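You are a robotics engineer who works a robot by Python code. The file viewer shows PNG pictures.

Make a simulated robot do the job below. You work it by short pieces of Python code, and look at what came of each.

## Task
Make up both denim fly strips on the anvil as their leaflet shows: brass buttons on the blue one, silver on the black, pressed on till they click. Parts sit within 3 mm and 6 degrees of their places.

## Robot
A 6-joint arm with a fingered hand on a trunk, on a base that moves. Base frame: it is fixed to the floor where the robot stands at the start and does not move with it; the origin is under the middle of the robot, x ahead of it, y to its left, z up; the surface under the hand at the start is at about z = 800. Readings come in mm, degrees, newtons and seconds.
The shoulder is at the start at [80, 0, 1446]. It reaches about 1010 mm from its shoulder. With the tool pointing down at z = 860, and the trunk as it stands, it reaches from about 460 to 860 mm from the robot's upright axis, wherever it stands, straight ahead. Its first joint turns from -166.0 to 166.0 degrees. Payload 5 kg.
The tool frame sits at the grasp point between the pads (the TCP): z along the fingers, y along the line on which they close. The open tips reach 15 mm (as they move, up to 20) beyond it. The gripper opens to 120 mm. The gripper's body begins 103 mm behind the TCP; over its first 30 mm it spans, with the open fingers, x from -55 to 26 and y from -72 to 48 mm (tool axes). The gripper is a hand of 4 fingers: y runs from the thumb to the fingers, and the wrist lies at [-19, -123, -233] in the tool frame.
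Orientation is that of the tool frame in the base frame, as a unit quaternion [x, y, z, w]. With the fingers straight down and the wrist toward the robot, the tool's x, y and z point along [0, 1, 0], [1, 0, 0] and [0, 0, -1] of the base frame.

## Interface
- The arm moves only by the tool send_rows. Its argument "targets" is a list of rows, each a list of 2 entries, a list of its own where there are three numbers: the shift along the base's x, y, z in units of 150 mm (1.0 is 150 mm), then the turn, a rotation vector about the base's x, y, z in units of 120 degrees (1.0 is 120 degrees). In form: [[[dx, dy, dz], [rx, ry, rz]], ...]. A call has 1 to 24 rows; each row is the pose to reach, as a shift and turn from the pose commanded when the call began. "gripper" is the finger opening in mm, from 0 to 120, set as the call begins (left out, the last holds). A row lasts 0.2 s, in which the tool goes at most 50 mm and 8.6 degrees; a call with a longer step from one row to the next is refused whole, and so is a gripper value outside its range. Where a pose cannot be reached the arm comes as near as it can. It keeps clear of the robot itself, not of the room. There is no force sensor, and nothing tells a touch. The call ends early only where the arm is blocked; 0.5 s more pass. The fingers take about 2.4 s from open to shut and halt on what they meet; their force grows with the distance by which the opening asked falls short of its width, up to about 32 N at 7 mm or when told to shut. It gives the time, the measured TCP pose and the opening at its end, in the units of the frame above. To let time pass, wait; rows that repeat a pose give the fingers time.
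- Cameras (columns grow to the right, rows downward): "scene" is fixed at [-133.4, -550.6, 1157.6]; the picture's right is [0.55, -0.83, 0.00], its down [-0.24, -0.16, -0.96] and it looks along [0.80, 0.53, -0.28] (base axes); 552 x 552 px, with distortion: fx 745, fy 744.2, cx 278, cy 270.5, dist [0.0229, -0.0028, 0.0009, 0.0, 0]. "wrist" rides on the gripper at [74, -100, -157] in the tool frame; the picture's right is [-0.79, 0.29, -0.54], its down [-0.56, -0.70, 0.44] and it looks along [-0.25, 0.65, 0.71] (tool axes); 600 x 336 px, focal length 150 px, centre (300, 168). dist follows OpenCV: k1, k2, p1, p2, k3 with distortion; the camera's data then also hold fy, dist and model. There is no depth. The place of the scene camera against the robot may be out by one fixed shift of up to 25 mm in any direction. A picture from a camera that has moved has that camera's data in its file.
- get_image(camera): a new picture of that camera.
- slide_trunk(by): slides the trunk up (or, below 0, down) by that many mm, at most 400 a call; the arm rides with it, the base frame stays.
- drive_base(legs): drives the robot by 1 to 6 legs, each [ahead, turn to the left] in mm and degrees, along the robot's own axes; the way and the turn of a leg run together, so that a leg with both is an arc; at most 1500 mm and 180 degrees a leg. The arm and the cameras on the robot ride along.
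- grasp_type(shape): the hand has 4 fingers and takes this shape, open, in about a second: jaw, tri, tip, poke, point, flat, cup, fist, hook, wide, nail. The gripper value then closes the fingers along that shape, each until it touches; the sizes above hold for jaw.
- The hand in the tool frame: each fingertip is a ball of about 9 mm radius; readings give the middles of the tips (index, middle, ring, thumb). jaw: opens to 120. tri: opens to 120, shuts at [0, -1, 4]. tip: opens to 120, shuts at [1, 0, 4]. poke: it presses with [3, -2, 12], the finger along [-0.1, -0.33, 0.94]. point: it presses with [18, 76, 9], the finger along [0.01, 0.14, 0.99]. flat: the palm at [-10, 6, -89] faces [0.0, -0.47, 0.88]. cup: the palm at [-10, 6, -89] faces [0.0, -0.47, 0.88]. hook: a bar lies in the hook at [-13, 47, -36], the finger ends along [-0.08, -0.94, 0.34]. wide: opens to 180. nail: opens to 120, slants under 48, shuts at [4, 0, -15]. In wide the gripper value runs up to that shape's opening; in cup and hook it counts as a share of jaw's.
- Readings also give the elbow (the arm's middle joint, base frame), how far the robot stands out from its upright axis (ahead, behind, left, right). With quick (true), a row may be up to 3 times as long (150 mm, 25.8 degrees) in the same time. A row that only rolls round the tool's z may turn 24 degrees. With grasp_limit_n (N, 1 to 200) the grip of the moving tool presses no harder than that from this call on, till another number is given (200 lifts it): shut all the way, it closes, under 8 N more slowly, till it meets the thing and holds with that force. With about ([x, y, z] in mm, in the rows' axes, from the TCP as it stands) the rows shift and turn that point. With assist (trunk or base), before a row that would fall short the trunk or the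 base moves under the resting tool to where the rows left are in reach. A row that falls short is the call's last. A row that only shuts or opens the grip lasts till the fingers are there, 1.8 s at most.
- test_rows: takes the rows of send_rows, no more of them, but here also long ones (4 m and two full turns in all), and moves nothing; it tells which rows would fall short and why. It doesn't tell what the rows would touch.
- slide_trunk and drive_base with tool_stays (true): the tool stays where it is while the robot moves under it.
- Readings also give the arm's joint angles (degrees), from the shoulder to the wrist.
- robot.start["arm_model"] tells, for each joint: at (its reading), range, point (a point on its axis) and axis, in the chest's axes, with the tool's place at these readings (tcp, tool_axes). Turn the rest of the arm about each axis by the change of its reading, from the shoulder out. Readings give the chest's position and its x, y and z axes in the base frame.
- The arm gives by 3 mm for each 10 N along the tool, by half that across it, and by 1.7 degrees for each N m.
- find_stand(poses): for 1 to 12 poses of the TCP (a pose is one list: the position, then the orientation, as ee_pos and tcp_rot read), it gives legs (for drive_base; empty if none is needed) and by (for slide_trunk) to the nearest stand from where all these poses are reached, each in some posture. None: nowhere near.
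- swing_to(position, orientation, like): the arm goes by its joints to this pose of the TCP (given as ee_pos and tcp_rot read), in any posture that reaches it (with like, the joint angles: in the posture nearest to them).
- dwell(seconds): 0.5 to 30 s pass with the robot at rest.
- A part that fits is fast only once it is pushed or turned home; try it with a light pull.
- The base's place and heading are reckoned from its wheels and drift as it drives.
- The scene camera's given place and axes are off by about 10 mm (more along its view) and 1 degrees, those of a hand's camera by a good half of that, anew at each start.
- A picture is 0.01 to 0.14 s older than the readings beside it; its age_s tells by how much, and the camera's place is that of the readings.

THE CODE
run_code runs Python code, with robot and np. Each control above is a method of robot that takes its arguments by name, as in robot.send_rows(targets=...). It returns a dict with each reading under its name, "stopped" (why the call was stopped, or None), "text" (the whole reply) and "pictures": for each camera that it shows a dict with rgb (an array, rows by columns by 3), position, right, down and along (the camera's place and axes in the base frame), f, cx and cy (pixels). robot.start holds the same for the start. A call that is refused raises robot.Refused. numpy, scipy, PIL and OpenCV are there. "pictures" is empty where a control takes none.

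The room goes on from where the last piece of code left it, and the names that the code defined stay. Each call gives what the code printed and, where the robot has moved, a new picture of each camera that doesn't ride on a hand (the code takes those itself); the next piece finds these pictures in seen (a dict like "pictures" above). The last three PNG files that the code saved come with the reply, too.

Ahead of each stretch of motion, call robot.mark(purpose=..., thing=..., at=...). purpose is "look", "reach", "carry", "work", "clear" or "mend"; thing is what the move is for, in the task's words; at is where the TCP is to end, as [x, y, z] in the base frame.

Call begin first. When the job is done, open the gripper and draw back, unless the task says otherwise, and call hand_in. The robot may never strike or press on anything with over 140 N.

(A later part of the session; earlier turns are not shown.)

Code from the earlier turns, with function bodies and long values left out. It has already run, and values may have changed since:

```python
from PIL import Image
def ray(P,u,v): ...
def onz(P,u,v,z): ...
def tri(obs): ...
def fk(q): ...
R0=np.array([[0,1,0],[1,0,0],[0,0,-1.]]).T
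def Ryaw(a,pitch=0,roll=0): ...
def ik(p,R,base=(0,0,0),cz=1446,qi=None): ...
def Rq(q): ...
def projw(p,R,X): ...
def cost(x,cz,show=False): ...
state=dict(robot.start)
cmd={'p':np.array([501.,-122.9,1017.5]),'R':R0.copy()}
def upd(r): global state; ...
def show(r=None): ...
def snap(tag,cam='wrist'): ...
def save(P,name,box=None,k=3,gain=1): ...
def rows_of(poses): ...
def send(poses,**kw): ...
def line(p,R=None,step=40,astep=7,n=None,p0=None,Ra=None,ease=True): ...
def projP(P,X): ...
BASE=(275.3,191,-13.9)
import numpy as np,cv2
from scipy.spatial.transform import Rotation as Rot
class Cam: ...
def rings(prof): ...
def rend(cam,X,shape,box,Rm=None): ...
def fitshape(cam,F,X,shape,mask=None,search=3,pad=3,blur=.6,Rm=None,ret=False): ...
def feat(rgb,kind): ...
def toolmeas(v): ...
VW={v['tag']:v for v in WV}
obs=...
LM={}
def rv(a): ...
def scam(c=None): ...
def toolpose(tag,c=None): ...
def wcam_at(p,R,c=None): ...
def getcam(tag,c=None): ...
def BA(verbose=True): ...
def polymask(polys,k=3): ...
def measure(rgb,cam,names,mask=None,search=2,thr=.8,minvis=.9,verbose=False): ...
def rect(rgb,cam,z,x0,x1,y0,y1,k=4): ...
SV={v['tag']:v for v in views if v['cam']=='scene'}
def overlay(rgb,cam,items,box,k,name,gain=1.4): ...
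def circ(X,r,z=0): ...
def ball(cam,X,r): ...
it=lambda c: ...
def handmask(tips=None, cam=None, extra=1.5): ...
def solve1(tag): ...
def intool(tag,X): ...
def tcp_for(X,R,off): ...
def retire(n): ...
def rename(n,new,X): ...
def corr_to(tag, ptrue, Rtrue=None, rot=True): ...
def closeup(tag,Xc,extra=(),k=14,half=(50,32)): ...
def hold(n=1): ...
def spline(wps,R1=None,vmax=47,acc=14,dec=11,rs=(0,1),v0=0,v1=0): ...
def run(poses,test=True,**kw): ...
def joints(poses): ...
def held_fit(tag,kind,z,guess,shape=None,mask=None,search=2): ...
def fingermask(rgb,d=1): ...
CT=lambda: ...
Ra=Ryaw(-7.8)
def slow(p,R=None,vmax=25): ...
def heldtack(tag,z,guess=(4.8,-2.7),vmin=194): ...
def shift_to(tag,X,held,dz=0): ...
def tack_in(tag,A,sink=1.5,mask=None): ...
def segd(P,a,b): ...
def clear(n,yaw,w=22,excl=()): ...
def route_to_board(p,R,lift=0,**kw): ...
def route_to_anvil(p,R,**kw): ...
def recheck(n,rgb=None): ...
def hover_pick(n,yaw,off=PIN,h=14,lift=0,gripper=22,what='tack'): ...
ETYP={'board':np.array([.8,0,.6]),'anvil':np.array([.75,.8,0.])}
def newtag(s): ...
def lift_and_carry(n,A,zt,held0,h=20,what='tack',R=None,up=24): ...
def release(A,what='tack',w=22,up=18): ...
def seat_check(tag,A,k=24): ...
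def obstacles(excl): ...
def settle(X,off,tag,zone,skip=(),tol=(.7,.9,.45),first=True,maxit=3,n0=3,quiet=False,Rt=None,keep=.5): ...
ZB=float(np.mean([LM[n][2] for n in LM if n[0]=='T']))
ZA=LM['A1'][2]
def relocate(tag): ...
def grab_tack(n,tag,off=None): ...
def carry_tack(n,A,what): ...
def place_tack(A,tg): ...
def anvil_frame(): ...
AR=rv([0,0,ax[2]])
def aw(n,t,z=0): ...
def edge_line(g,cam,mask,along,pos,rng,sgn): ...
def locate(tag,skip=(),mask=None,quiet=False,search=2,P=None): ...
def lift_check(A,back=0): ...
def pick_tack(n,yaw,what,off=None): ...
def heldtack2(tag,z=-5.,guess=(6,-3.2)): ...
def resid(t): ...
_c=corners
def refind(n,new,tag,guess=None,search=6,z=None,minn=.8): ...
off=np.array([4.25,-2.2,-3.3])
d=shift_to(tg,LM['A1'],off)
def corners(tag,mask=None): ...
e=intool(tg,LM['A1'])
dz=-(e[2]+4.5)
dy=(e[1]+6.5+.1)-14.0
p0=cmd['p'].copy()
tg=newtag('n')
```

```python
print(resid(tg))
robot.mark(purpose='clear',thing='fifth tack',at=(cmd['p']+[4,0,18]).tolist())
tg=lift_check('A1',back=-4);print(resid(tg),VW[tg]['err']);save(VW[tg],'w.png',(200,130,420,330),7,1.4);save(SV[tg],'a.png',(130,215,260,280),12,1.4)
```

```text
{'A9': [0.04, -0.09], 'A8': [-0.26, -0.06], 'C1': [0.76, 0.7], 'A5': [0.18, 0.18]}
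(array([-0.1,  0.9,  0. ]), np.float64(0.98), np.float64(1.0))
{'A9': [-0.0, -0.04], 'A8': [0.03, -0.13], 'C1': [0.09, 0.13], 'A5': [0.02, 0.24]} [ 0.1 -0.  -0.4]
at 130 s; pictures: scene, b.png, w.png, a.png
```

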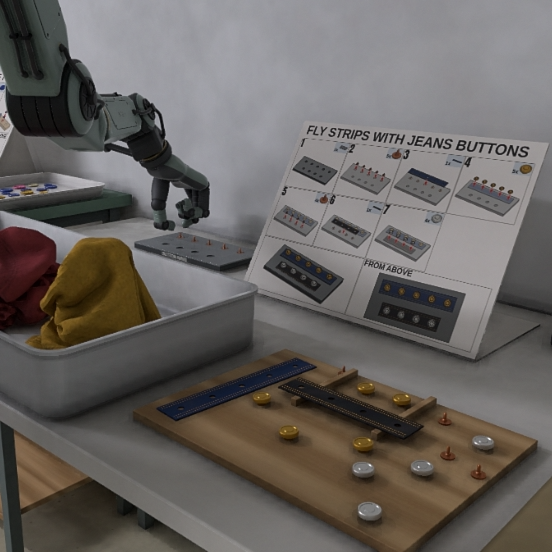

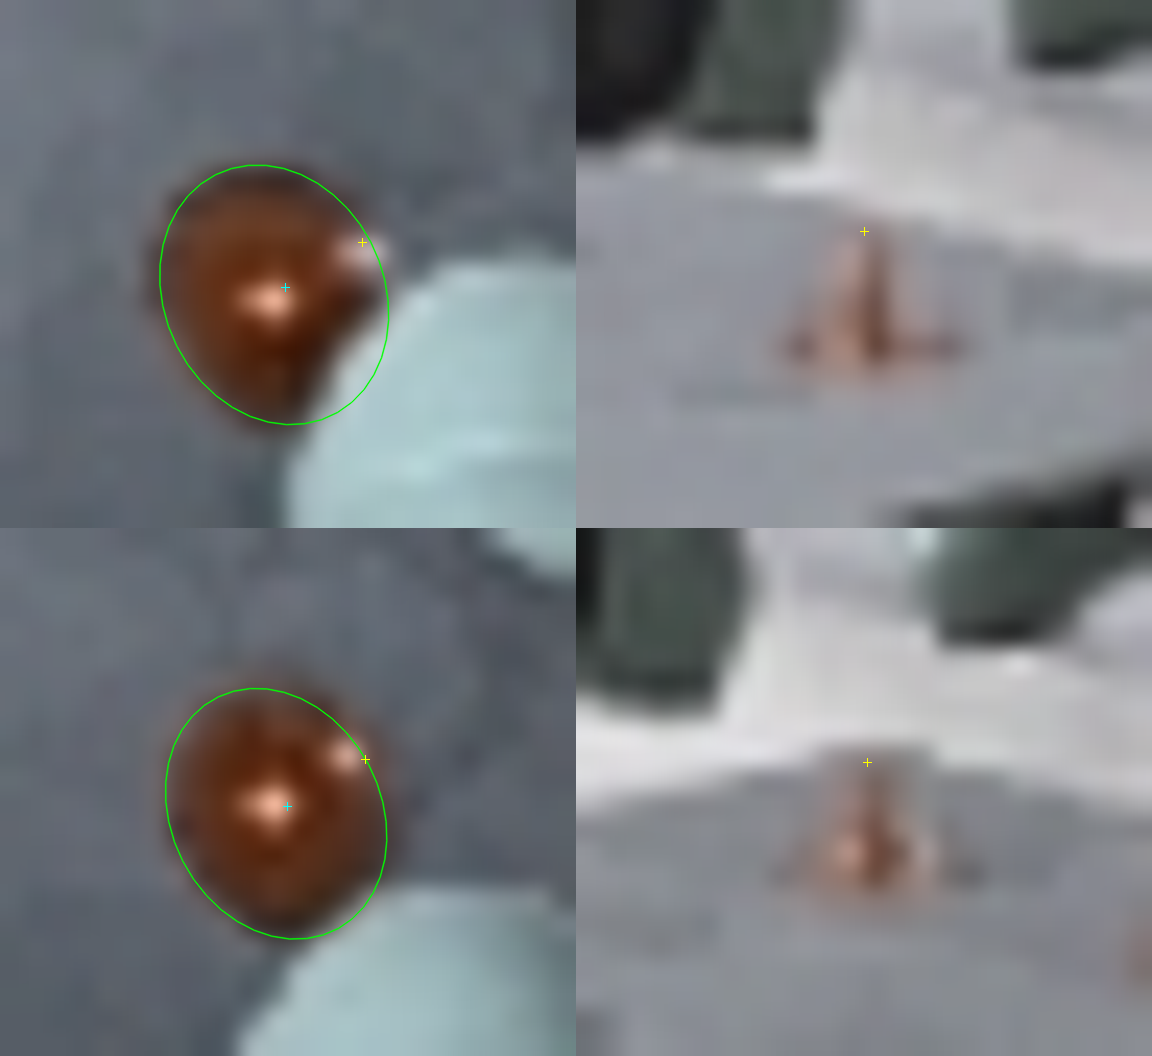

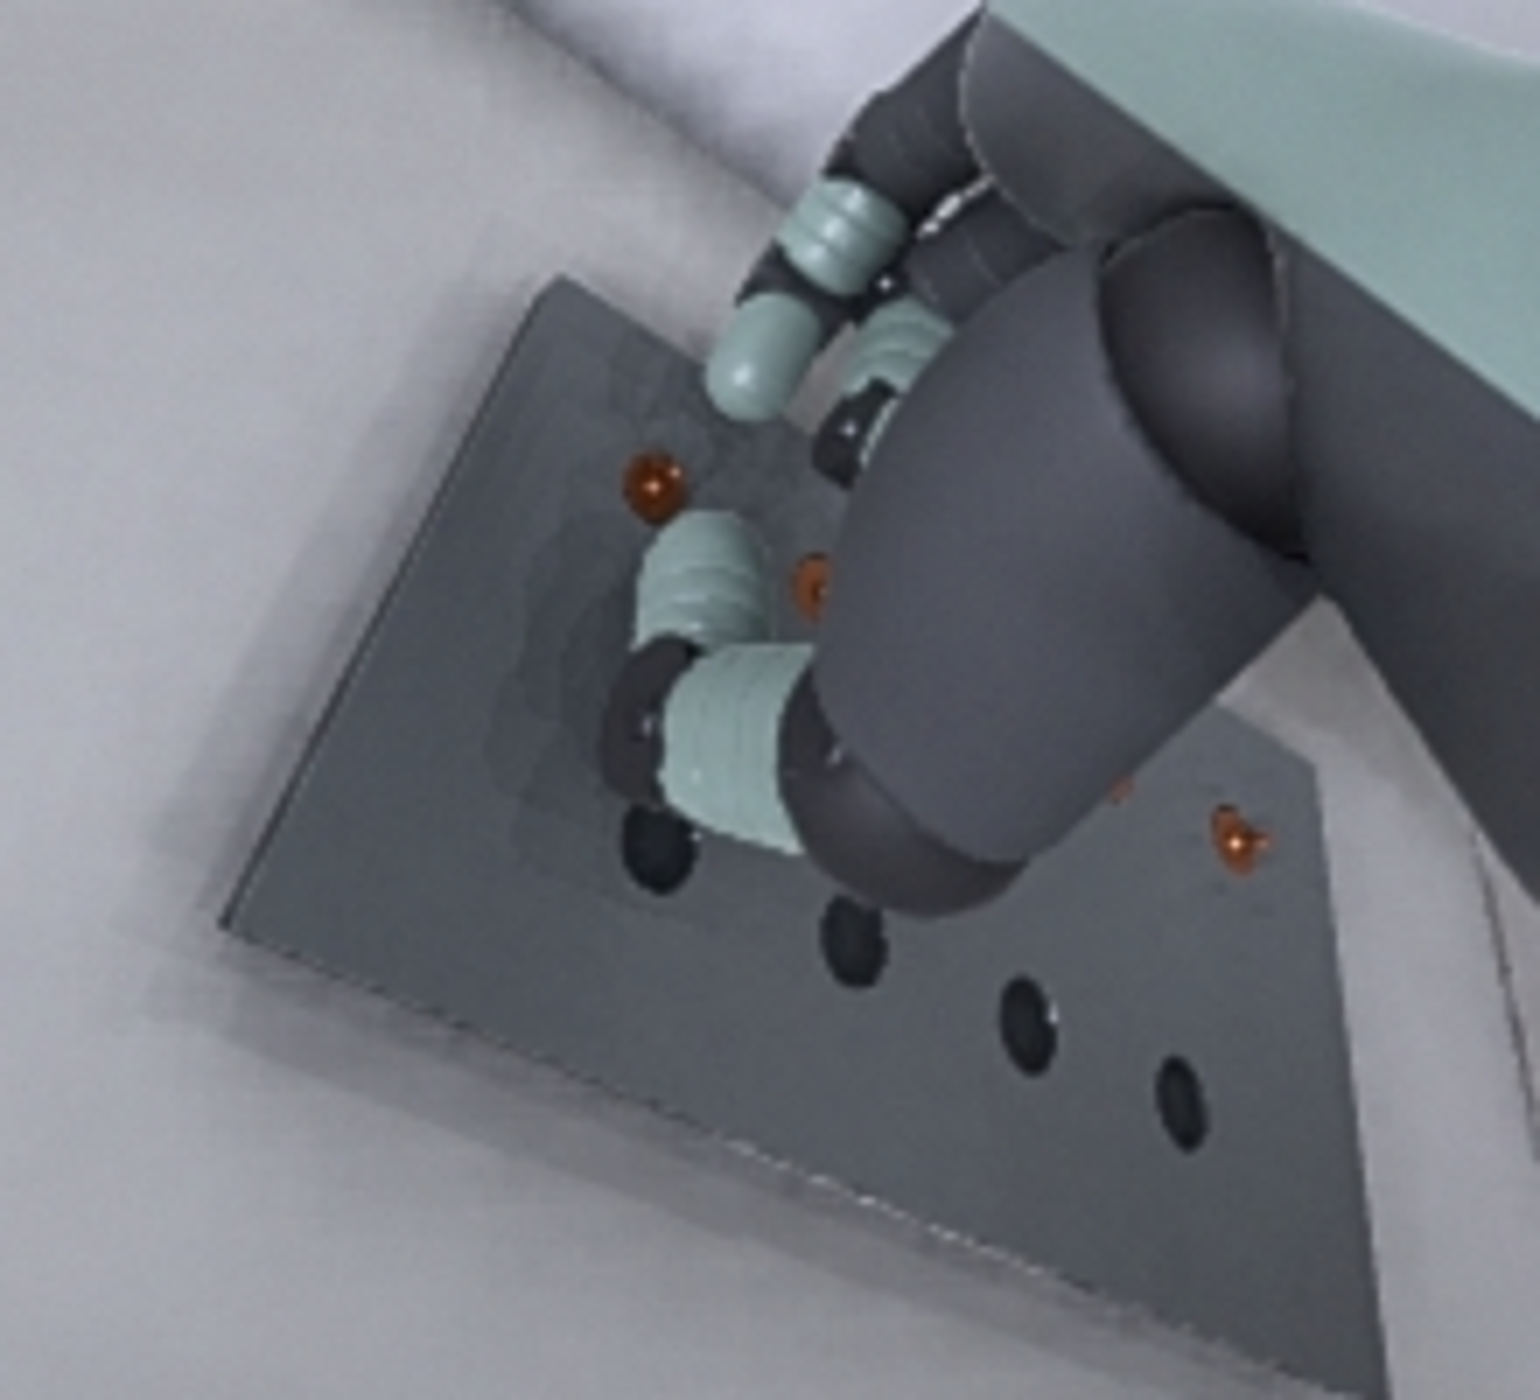

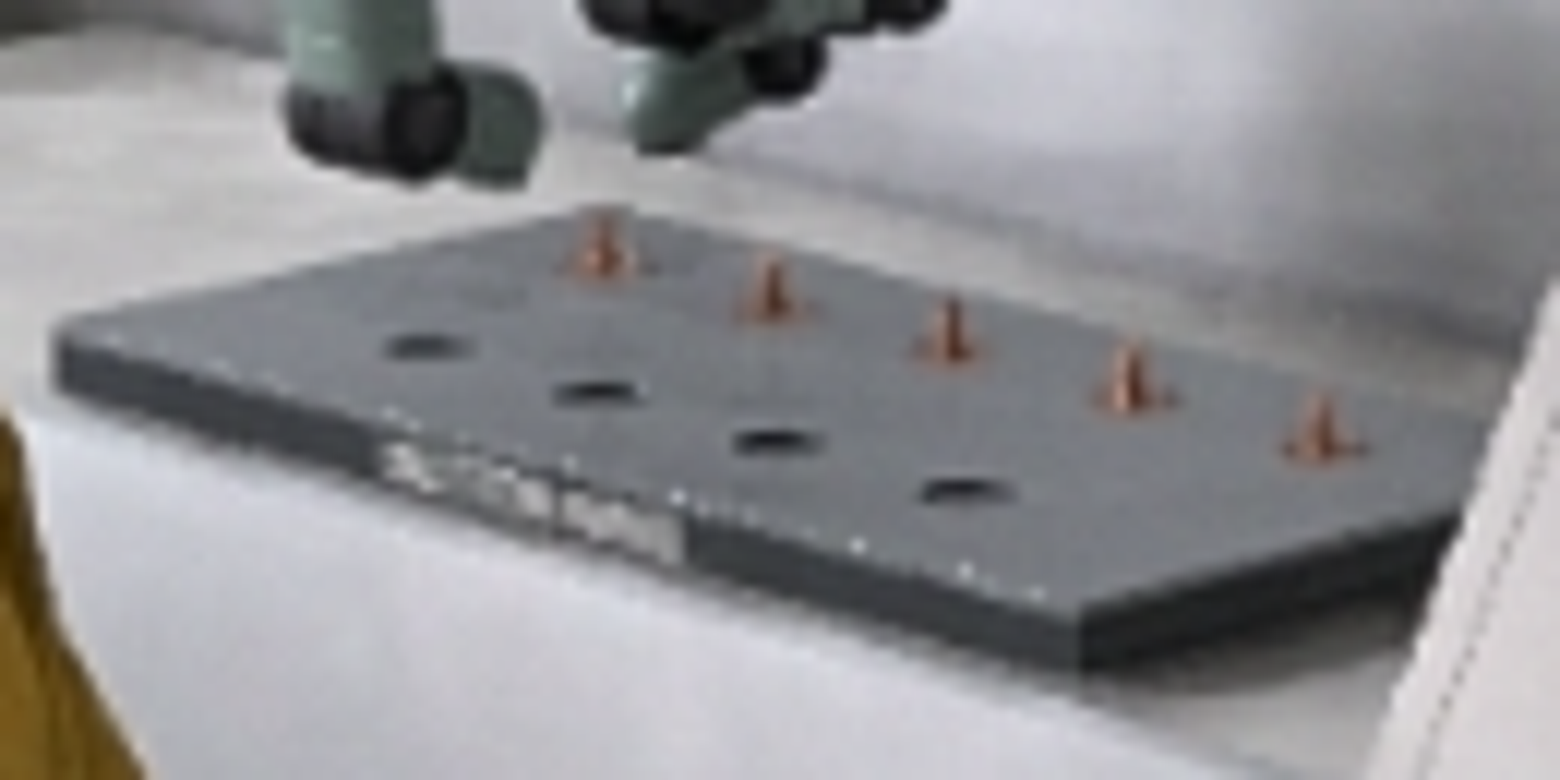

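```python
utags=[t for t in VW if t.startswith('u_')];print(utags)
def rectA(tag,X,z,half=12,k=14,ch=None):
    g=np.arange(half,-half,-1/k);T,N=np.meshgrid(g,g);Q=X+np.stack([N,T,np.zeros_like(N)],-1)@AR.T;Q[...,2]=z
    uv=getcam(tag).proj(Q).astype(np.float32);return cv2.remap(VW[tag]['rgb'],uv[...,0],uv[...,1],cv2.INTER_CUBIC)
rows_=[[],[],[]]
for t,A in zip(['a5u']+utags,['A5','A4','A3','A2','A1']):
    im=rectA(t,LM[A],ZA).astype(float)
    for j,x in enumerate([np.clip(im*2,0,255),np.dstack([np.clip(im[...,2]*2.2,0,255)]*3),np.dstack([np.clip((im[...,0]-.84*im[...,2])*3+20,0,255)]*3)]):
        x=np.ascontiguousarray(x.astype(np.uint8));cv2.circle(x,(168,168),int(7.25*14),(0,255,0),1);rows_[j].append(x)
Image.fromarray(np.vstack([np.hstack(r) for r in rows_])).save('a.png')
```

```text
['u_11', 'u_21', 'u_30', 'u_44']
at 130 s; pictures: a.png
```

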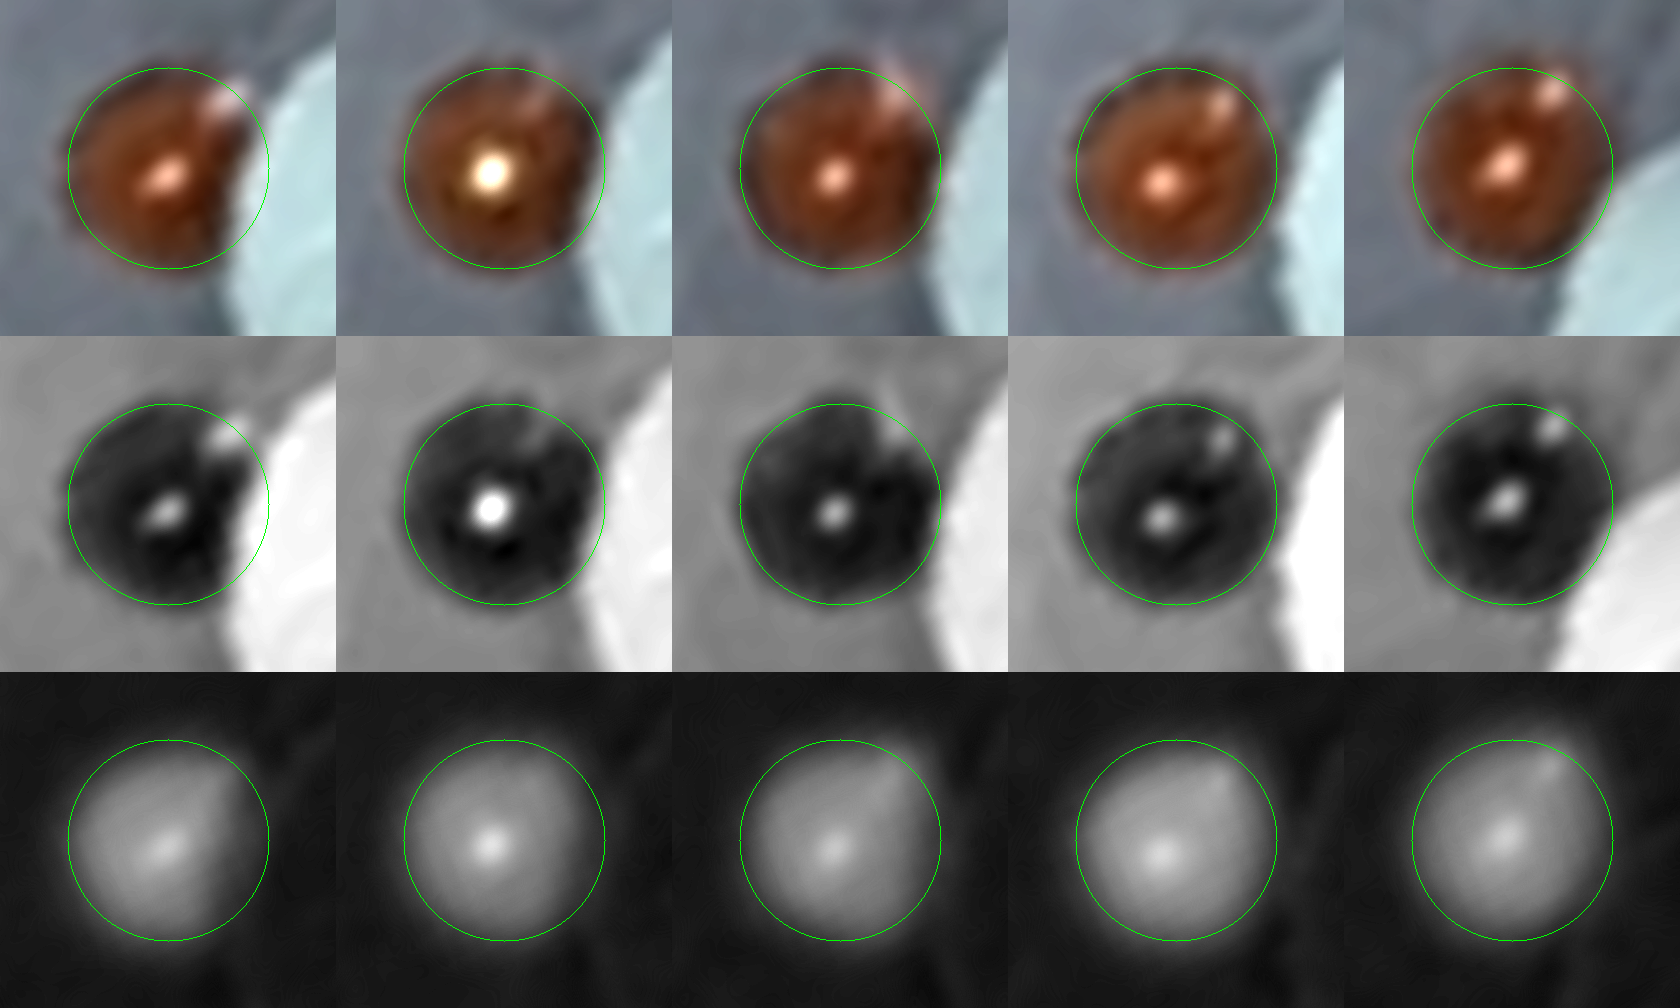

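```python
Bs=np.array([LM['B%d'%i] for i in range(1,6)]);Bc=Bs.mean(0);bd=Bs[4]-Bs[0];bd[2]=0;bd/=np.linalg.norm(bd);bn=np.array([bd[1],-bd[0],0]);bang=np.degrees(np.arctan2(bd[1],bd[0]));print(Bc,bang,np.linalg.norm(np.diff(Bs,axis=0),axis=1))
print('G6',(LM['G6']-Bc)@bd,(LM['G6']-Bc)@bn,'K1',(LM['K1']-Bc)@bd,(LM['K1']-Bc)@bn)
for z in (855,865,875):
    print(z,[[round(float((X-Bc)@a)) for a in(bd,bn)] for X in [getcam('t1h').onz(np.array(uv)/3,z) for uv in [(850,155),(600,300),(300,455)]]+[getcam('back').onz(np.array(uv)/3,z) for uv in [(880,335),(650,432),(460,510)]]])
def rectS(rgb,cam,O,d,z,a=(-115,115),b=(-60,70),k=7):
    n_=np.array([d[1],-d[0],0]);A_,B_=np.meshgrid(np.arange(*a,1/k),np.arange(*b,1/k));Q=O+A_[...,None]*d+B_[...,None]*n_;Q[...,2]=z
    uv=cam.proj(Q).astype(np.float32);im=cv2.remap(np.clip(rgb,0,255).astype(np.uint8),uv[...,0],uv[...,1],cv2.INTER_CUBIC);return im
im=np.vstack([rectS(VW[t]['rgb'],getcam(t),Bc,bd,ZB+2,b=(-30,65)) for t in('stand','T3h')]);im=np.ascontiguousarray(np.clip(im*1.5,0,255).astype(np.uint8))
for o in (0,95*7): cv2.rectangle(im,(13*7,o+int(12.5*7)),(217*7,o+int(47.5*7)),(0,255,0),1)
Image.fromarray(im).save('a.png')
for yaw in (bang-90,bang+90):
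  for al in(-34,):
    R=Ryaw(yaw);X=Bc+al*bd;X[2]=ZB;t=tcp_for(X,R,[4,0,-5.3])
    for cz in(1462,1520,1560): q,e,pts=ik(t,R,BASE,cz);print(yaw,cz,q,round(e,1),pts[3])
    mid=Ryaw(-40 if yaw<0 else 0)
    print(robot.test_rows(targets=rows_of([(np.array([786,220,895.]),Ra),(np.array([714,20,900.]),Ra),(np.array([600,-140,885.]),mid),(t+[0,-40,40],R),(t+[0,0,14],R),(t,R)]))['text'])
```

```text
[486.8 -83.2 811.3] -13.282862932123868 [42.1 42.1 42.1 42.1]
G6 -10.82347916210627 45.83702772556963 K1 35.22197995304805 59.93283435026521
855 [[165, -112], [-83, -88], [-167, -83], [98, -98], [-68, -84], [-184, -75]]
865 [[137, -103], [-92, -81], [-169, -76], [95, -94], [-65, -81], [-178, -72]]
875 [[108, -94], [-100, -74], [-171, -70], [93, -91], [-62, -78], [-171, -70]]
-103.28286293212386 1462 [ 35.1 -30.9   0.  118.1 -32.  -67.1  61.7] 0.0 [ 237.6  304.4 1092.7]
-103.28286293212386 1520 [ 35.1 -28.9   0.  107.1 -34.5 -59.6  67.3] 0.0 [ 246.   294.7 1144.9]
-103.28286293212386 1560 [ 35.1 -26.9   0.   98.9 -36.9 -54.5  71.6] 0.0 [ 254.8  284.6 1179.3]
would fall short: row 4, 5, 6 (row 4: the arm would meet the robot's body; short by 118.0 mm and 48.0 degrees; no clear posture reaches the last pose from here; it does with the base 100.0 mm ahead and 0.0 to the left; it does with the tool turned by [-15.0, 3.0, 0.0] degrees about the base axes; with assist the robot looks for a place from which the rows are in reach)
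fingertips at the last pose, as now bent (base frame): [[450.0, -95.0, 819.0], [441.0, -68.0, 861.0], [420.0, -59.0, 871.0], [458.0, -55.0, 822.0]]
76.71713706787614 1462 [  60.5   -4.9    0.    97.5   19.1 -115.  -144.5] 41.1 [ 353.9  168.1 1053.1]
76.71713706787614 1520 [  61.6    1.3    0.    82.1   18.1 -115.  -148.9] 4.6 [ 364.9  125.4 1113.9]
76.71713706787614 1560 [  61.7    3.5    0.    72.8   17.2 -109.1 -151.5] 0.0 [ 368.6  110.5 1156. ]
would fall short: row 4, 5, 6 (row 4: joint 5 at its end (1 is at the shoulder); short by 77.0 mm and 39.0 degrees; no clear posture reaches the last pose from here; it does with the base -200.0 mm ahead and 0.0 to the left; it does with the tool turned by [-29.0, 7.0, 0.0] degrees about the base axes; with assist the robot looks for a place from which the rows are in reach)
fingertips at the last pose, as now bent (base frame): [[459.0, -56.0, 819.0], [468.0, -83.0, 861.0], [488.0, -92.0, 871.0], [450.0, -96.0, 822.0]]
at 130 s; pictures: scene, a.png
```

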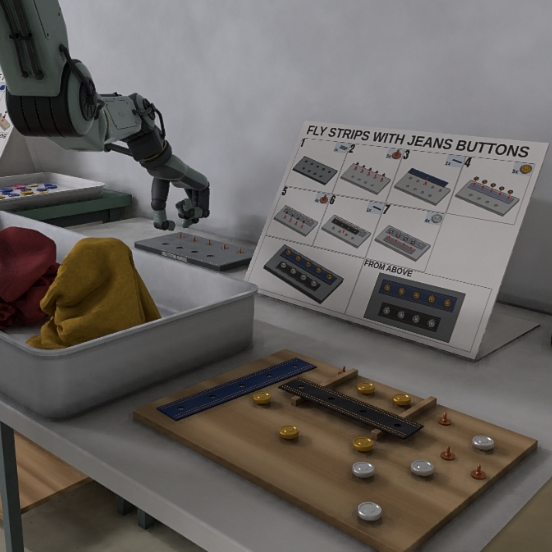

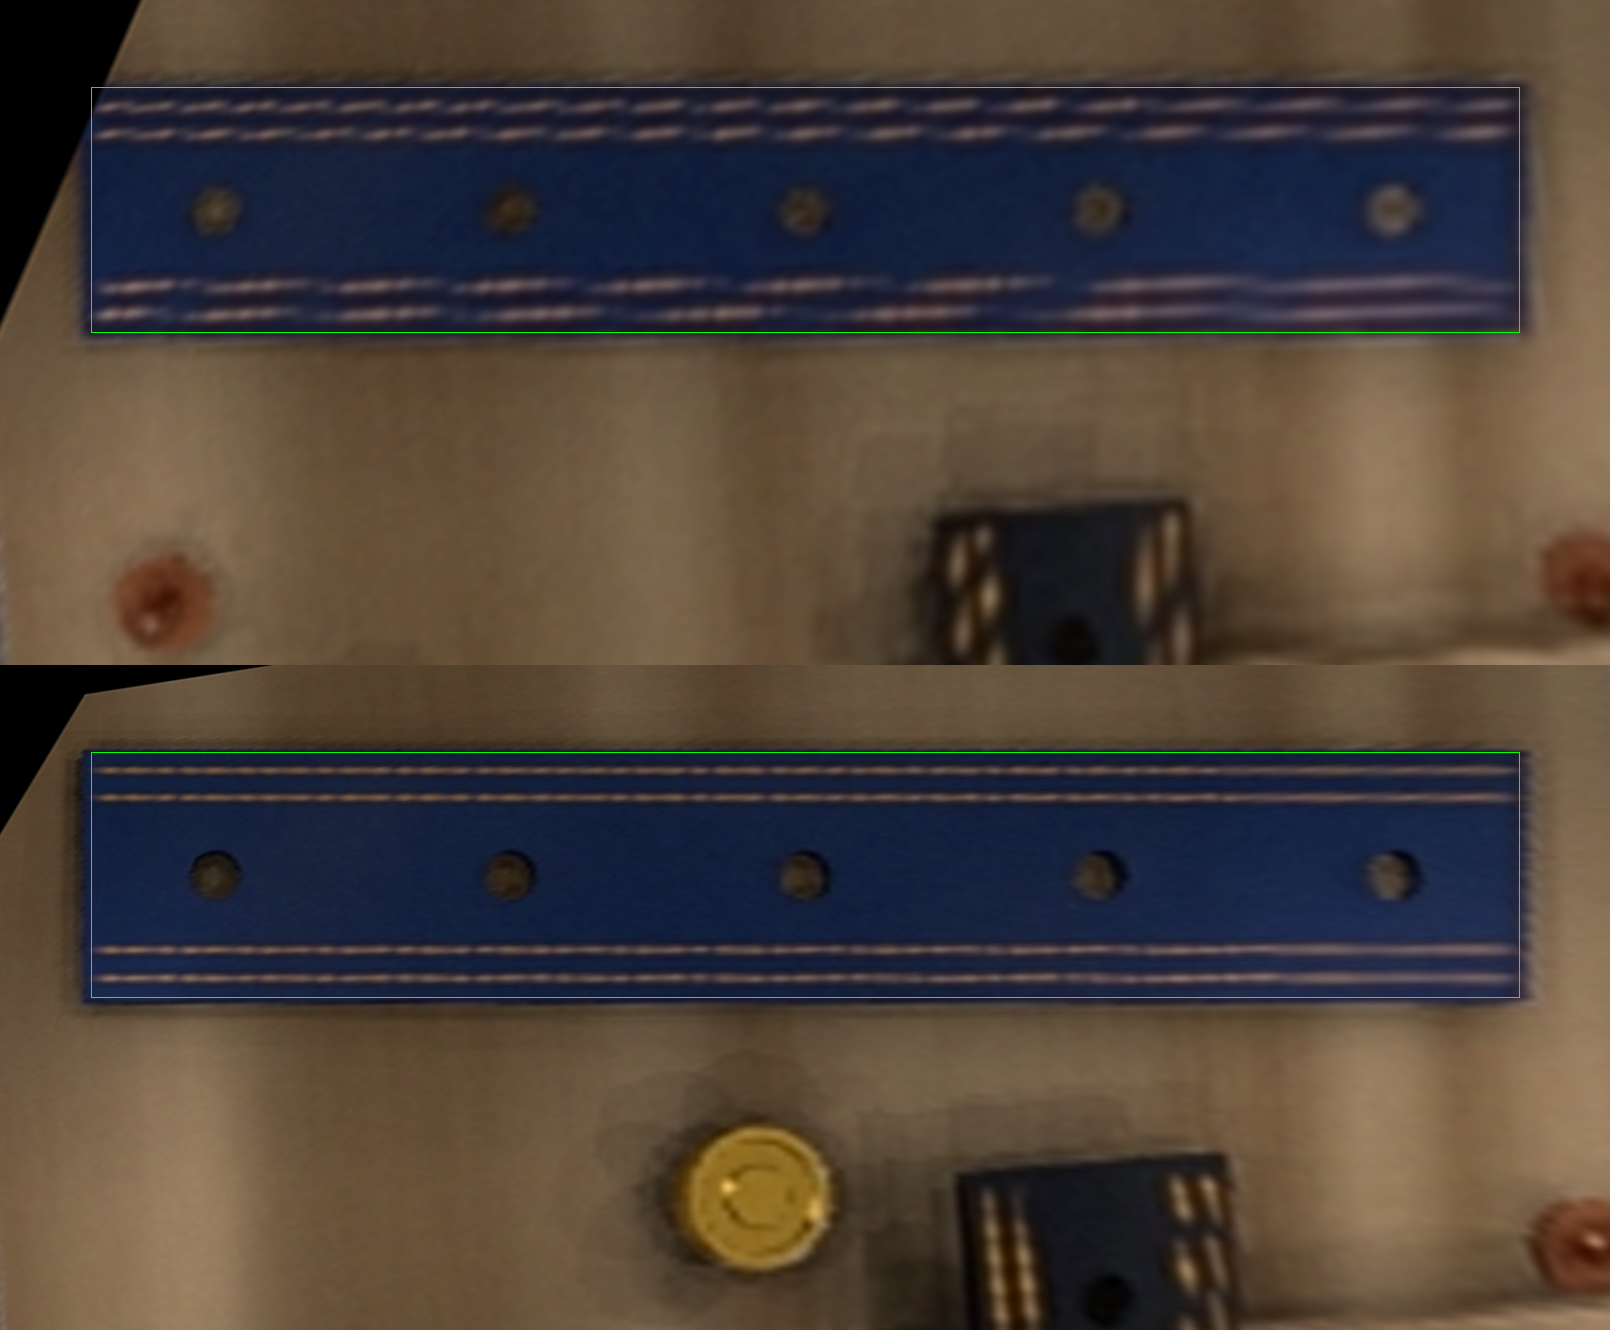

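```python
yawB=bang+90;RB=Ryaw(yawB);AL=-35.;XB=Bc+AL*bd;XB[2]=ZB;PINB=np.array([4.,-.3,-5.4]);tB=tcp_for(XB,RB,PINB)
robot.mark(purpose='reach',thing='blue denim strip',at=tB.tolist())
z0=state['chest position'][2]
upd(robot.slide_trunk(by=94));show();cmd['p']=cmd['p']+[0,0,94]
ps_=spline([(870,330,915),(786,215,902),(716,20,900),(640,-120,885),tB+bd*55+bn*45+[0,0,42],tB+bn*8+bd*8+[0,0,22],tB+[0,0,14]],RB,vmax=49,acc=16,dec=9,rs=(.35,.96));print(len(ps_))
J=joints(ps_);print(np.c_[J[:,:3],[Rot.from_matrix(R@R0.T).as_rotvec(degrees=True)[2] for p,R in ps_],J[:,3:11]])
print(robot.test_rows(targets=rows_of(ps_[:24]))['text'])
```

```text
t 131.6 p [966.0, 426.1, 920.4] rv [-0.1 -0.4 -8. ] w 21.9 q [-41.4, 25.3, 0.0, 62.7, -24.4, -58.6, 42.8] elb [538.5, 270.1, 1203.3] cz [276.5, 191.9, 1553.8] base [279.5, 191.6, -13.9] stop None
26
[[ 960.   420.7  921.3   -7.8  -40.9   24.3    0.    64.8  -23.5  -59.5   41.5    0. ]
 [ 944.5  406.7  920.6   -7.8  -40.3   20.9    0.    70.   -22.8  -60.9   40.1    0. ]
 [ 919.9  383.2  919.1   -7.8  -39.2   15.8    0.    77.3  -21.7  -62.5   37.9    0. ]
 [ 892.2  354.5  917.    -7.8  -37.4   10.2    0.    84.6  -20.4  -63.5   35.3    0. ]
 [ 865.7  324.7  914.3   -7.8  -35.1    5.     0.    90.7  -19.   -63.7   32.5    0. ]
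 [ 840.2  294.1  910.5   -7.8  -32.2    0.2    0.    95.8  -17.3  -62.9   29.4    0. ]
 [ 816.   262.5  906.2   -7.8  -28.5   -4.3    0.    99.8  -15.1  -61.5   25.6    0. ]
 [ 794.4  229.   903.    -7.8  -23.7   -8.3    0.   103.2  -12.1  -59.8   20.4    0. ]
 [ 776.6  193.3  901.7   -7.8  -17.5  -11.3    0.   105.7   -8.   -58.2   13.4    0. ]
 [ 762.3  155.9  901.3   -4.1   -8.6  -13.2    0.   107.3    0.9  -57.1   -1.5    0. ]
 [ 749.8  117.9  901.     1.     1.5  -13.5    0.   107.5   11.5  -58.6  -19.2    0. ]
 [ 737.8   79.8  900.7    7.1   11.6  -12.2    0.   106.3   21.3  -63.4  -36.9    0. ]
 [ 724.6   42.   900.3   14.    20.9   -9.5    0.   103.9   28.7  -70.4  -52.7    0. ]
 [ 710.     4.8  899.3   21.4   28.7   -5.7    0.   100.1   33.5  -78.4  -66.3    0. ]
 [ 695.5  -32.5  897.3   29.3   35.1   -1.     0.    94.9   36.2  -86.   -78.3    0. ]
 [ 680.   -69.2  894.2   37.2   40.     4.2    0.    88.4   37.   -92.7  -89.4    0. ]
 [ 659.4 -103.   889.4   45.1   44.2    9.     0.    81.5   36.3  -98.4 -100.3    0. ]
 [ 625.8 -121.8  881.8   52.7   48.1   11.3    0.    77.2   34.2 -103.4 -111.1    0. ]
 [ 587.3 -127.2  872.5   59.8   51.6   11.5    0.    75.4   31.  -107.7 -121.2    0. ]
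 [ 548.7 -130.2  862.2   66.2   54.9   11.3    0.    73.9   27.1 -110.9 -131.     0. ]
 [ 511.3 -130.3  850.4   71.5   58.1   10.7    0.    72.7   22.9 -112.9 -140.1    0. ]
 [ 485.  -117.   839.6   75.    60.     8.4    0.    73.8   19.9 -113.7 -146.     0. ]
 [ 470.9  -98.7  831.2   76.7   60.7    5.7    0.    75.8   18.4 -113.8 -148.7    0. ]
 [ 462.5  -85.3  824.2   76.7   61.4    3.7    0.    77.    17.9 -113.3 -149.7    0. ]
 [ 457.9  -77.7  819.8   76.7   61.7    2.7    0.    77.5   17.7 -112.9 -150.2    0. ]
 [ 456.7  -75.8  818.6   76.7   61.8    2.4    0.    77.6   17.6 -112.8 -150.4    0. ]]
every row is in reach
fingertips at the last pose, as now bent (base frame): [[463.0, -65.0, 837.0], [472.0, -92.0, 879.0], [492.0, -101.0, 889.0], [454.0, -105.0, 840.0]]
at 132 s; pictures: scene
```

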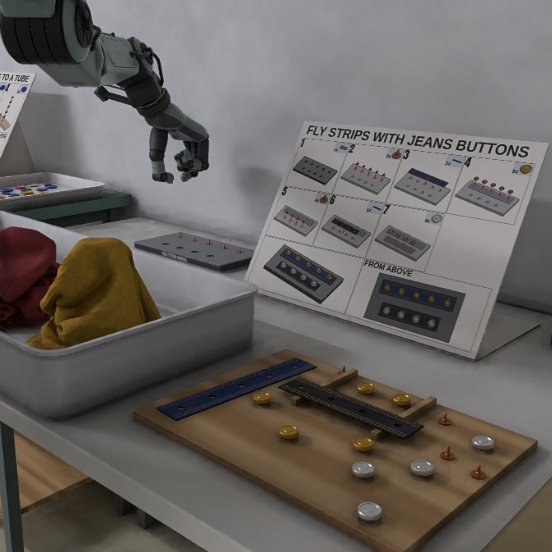

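```python
cmd['p']=cmd['p']+[0,0,-2.]
ps_=spline([(870,330,912),(786,215,902),(716,20,900),(640,-120,885),tB+bd*55+bn*45+[0,0,42],tB+bn*7+[0,0,18]],RB,vmax=49,acc=18,dec=10,rs=(.33,.97));print(len(ps_))
J=joints(ps_);print(J[:,8].min(),J[:,10].max())
run(ps_,gripper=38);show();print(state['fingertips'])
locate('Bh',search=3);print(intool('Bh',XB),intool('Bh',LM['G6']));save(VW['Bh'],'w.png',gain=1.4);SV['Bh']=snap('Bh','scene');save(SV['Bh'],'a.png',(130,280,330,430),8,1.5)
```

```text
24
-113.70169351786407 2.851277216255936e-10
t 136.8 p [455.5, -79.7, 823.4] rv [-0.1 -0.3 76.6] w 37.9 q [62.6, 2.9, 0.0, 77.6, 17.6, -113.5, -150.8] elb [370.8, 115.0, 1149.8] cz [276.0, 191.6, 1553.8] base [279.5, 191.6, -13.9] stop None
[[2.5, 27.7, -14.1], [-10.8, -3.6, -56.0], [-32.7, -8.3, -66.4], [3.5, -29.5, -16.8]]
Bh n 4 rms 0.08 p [454.7  -80.66 824.14] err [-0.4   1.91  1.51] [ 0.11 -0.33 -0.33] w 37.9 tips [2.5, 27.7, -14.1] [3.5, -29.5, -16.8]
[ 3.3  4.9 14.1] [-21.2 -40.8  14.1]
at 137 s; pictures: scene, w.png, a.png
```

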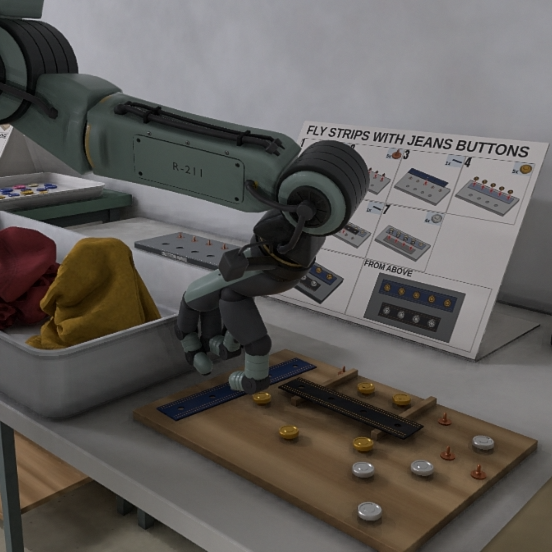

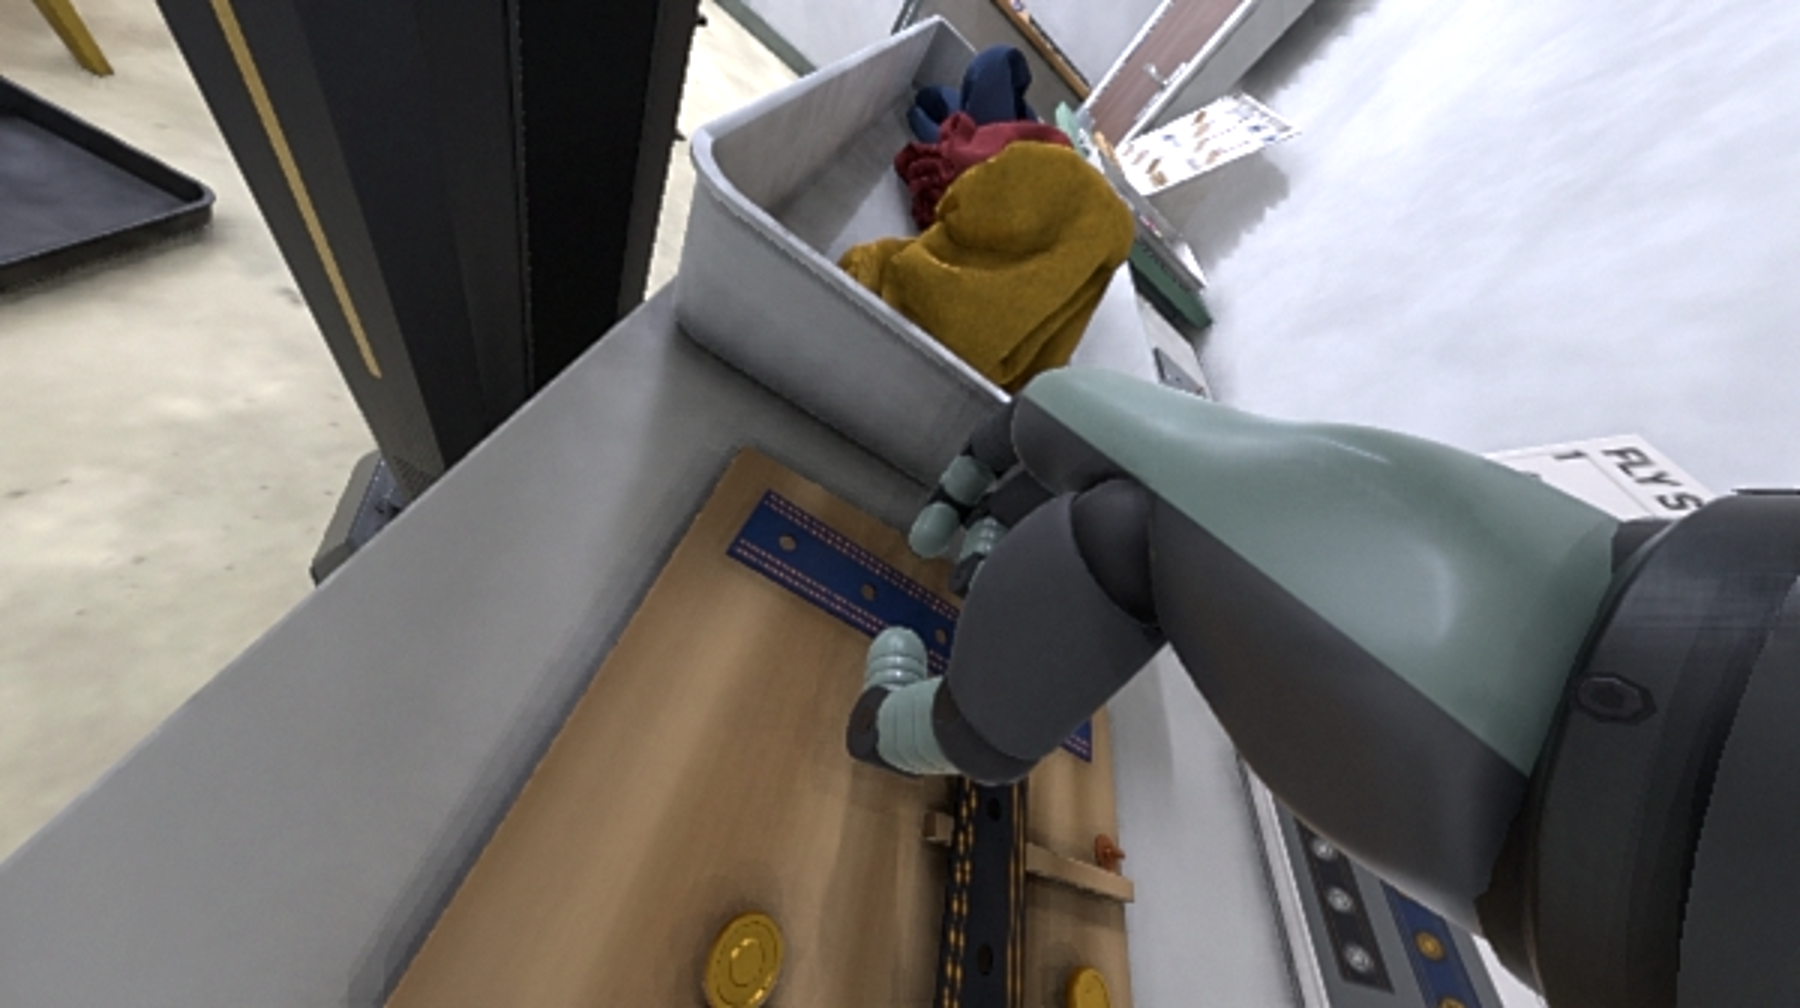

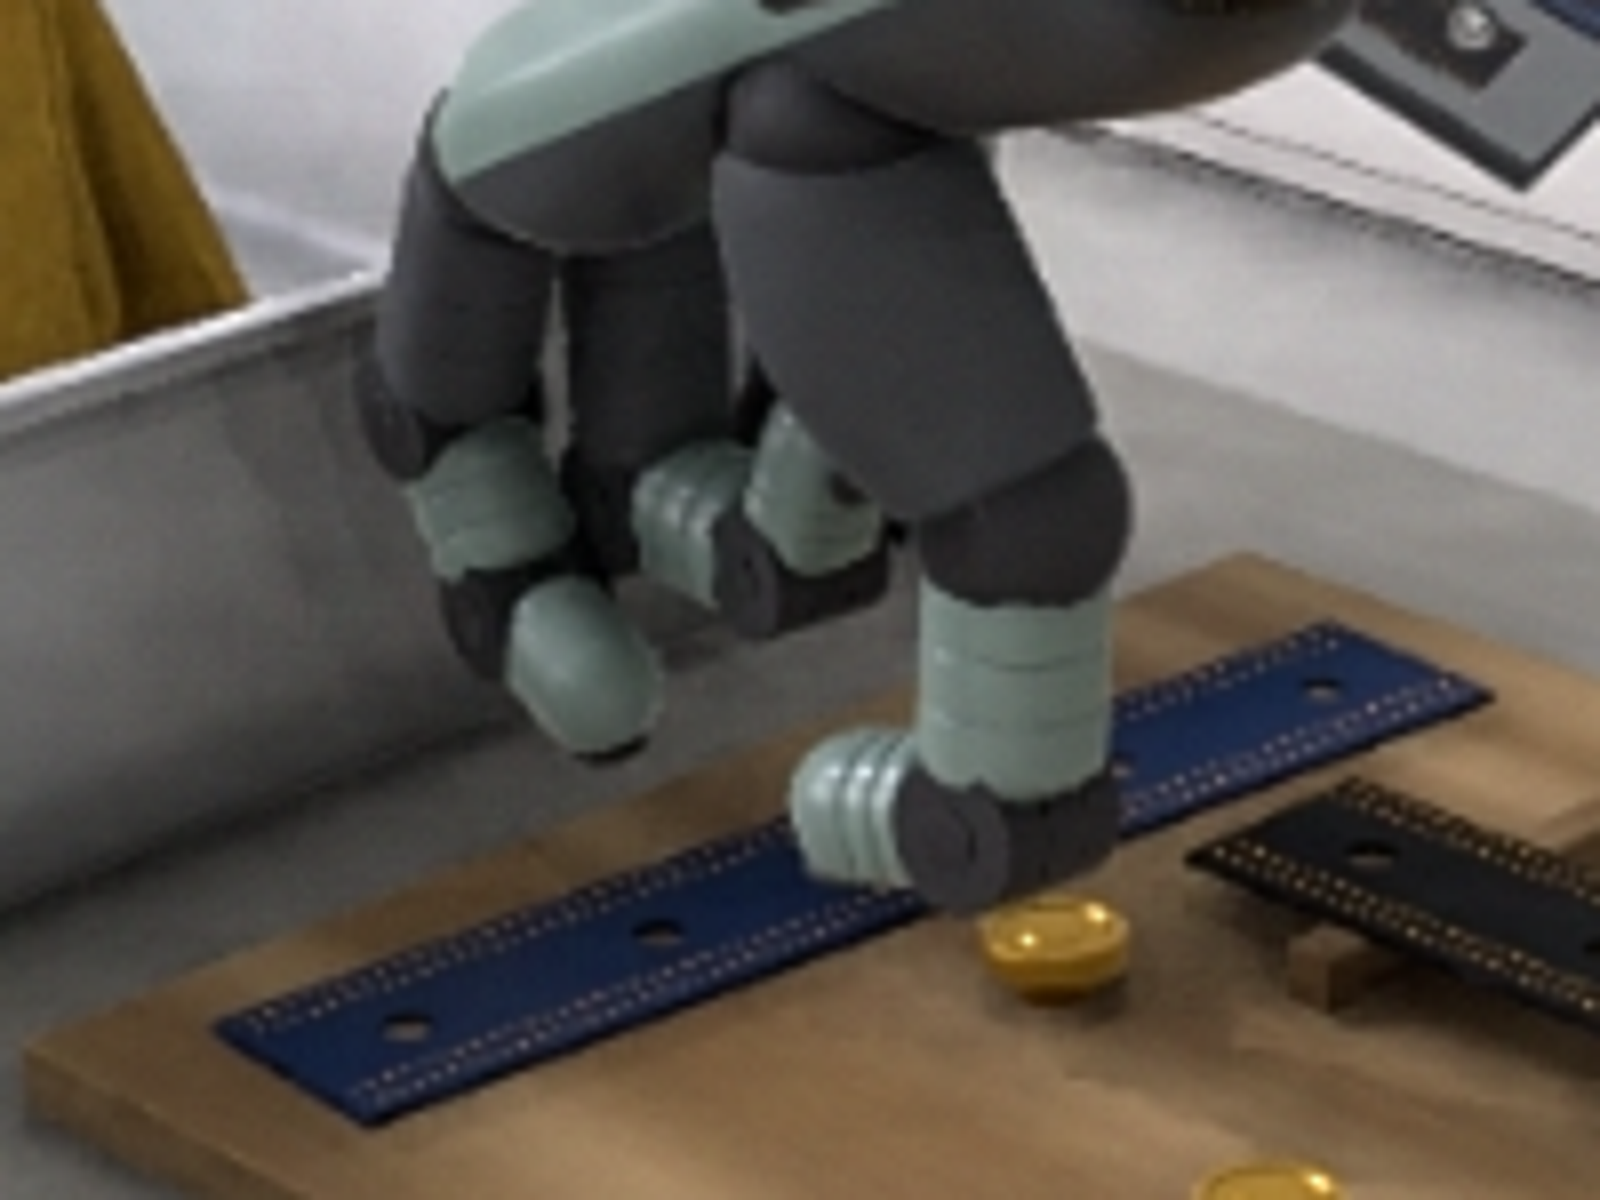

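```python
def tri2(a,b):
    A=np.zeros((3,3));bb=np.zeros(3)
    for c,uv in(a,b):
        d=c.ray(np.array(uv,float));M=np.eye(3)-np.outer(d,d);A+=M;bb+=M@c.C
    return np.linalg.solve(A,bb)
sp=lambda u,v:(130+(u+.5)/8-.5,280+(v+.5)/8-.5);wp=lambda u,v:((u+.5)/3-.5,(v+.5)/3-.5)
print('thumb knuckle +x face',intool('Bh',tri2((scam(),sp(957,845)),(getcam('Bh'),wp(865,718)))))
p,R=toolpose('Bh')
for nm,uv,ax_,val in[('thumb knuckle far side',(1118,820),1,-58),('thumb knuckle far side',(1118,820),1,-52),('index PIP face',(385,425),0,13),('index PIP back',(358,400),0,12),('index DIP',(468,620),0,13)]:
    print(nm,intool('Bh',scam().onplane(np.array(sp(*uv)),p+R[:,ax_]*val,R[:,ax_])))
for z in(855,860,865,870): print(z,[((X-Bc)@bd).round() for X in[getcam('Bh').onz(np.array(wp(900,330)),z)]],[((X-Bc)@bn).round(1) for X in[getcam('Bh').onz(np.array(wp(900,330)),z),scam().onz(np.array(sp(200,352)),z)]])
```

```text
thumb knuckle +x face [  8.5 -54.9 -21.5]
thumb knuckle far side [-17.3 -58.  -18.4]
thumb knuckle far side [-22.7 -52.  -14.6]
index PIP face [ 13.   63.  -45.5]
index PIP back [ 12.   70.9 -46.7]
index DIP [ 13.   44.1 -22. ]
855 [np.float64(-93.0)] [np.float64(-116.1), np.float64(-132.9)]
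860 [np.float64(-93.0)] [np.float64(-107.3), np.float64(-121.6)]
865 [np.float64(-94.0)] [np.float64(-98.6), np.float64(-110.2)]
870 [np.float64(-94.0)] [np.float64(-89.8), np.float64(-98.9)]
at 137 s; pictures: none, as the robot has not moved
```

```python
AL=-46.;XB=Bc+AL*bd;XB[2]=ZB
PINB=np.array([4.,-.8,-5.5]);d=shift_to('Bh',XB,PINB);print(d)
d=d+.4*(VW['Bh']['err']-ETYP['board']);p0=cmd['p'].copy()
send([(p0+d*[a,a,b],RB) for a,b in[(.4,.08),(.85,.3),(1,.6),(1,.86),(1,.97)]])
tg=newtag('s');locate(tg);print(intool(tg,XB),intool(tg,LM['G6']),resid(tg));closeup(tg,XB,k=12);
```

```text
[ -8.6   7.9 -19.6]
s_45 n 4 rms 0.06 p [445.21 -72.28 805.46] err [-1.03  1.51  1.63] [ 0.21 -0.17 -0.24] w 37.9 tips [2.3, 27.6, -15.1] [3.5, -29.5, -16.8]
[ 3.  -1.  -4.6] [-32.4 -46.7  -4.7] {'B2': [-0.08, 0.03], 'T9': [0.04, 0.04], 'B1': [0.01, -0.03], 'B5': [-0.08, -0.11]}
at 138 s; pictures: scene, c_s_45.png
```

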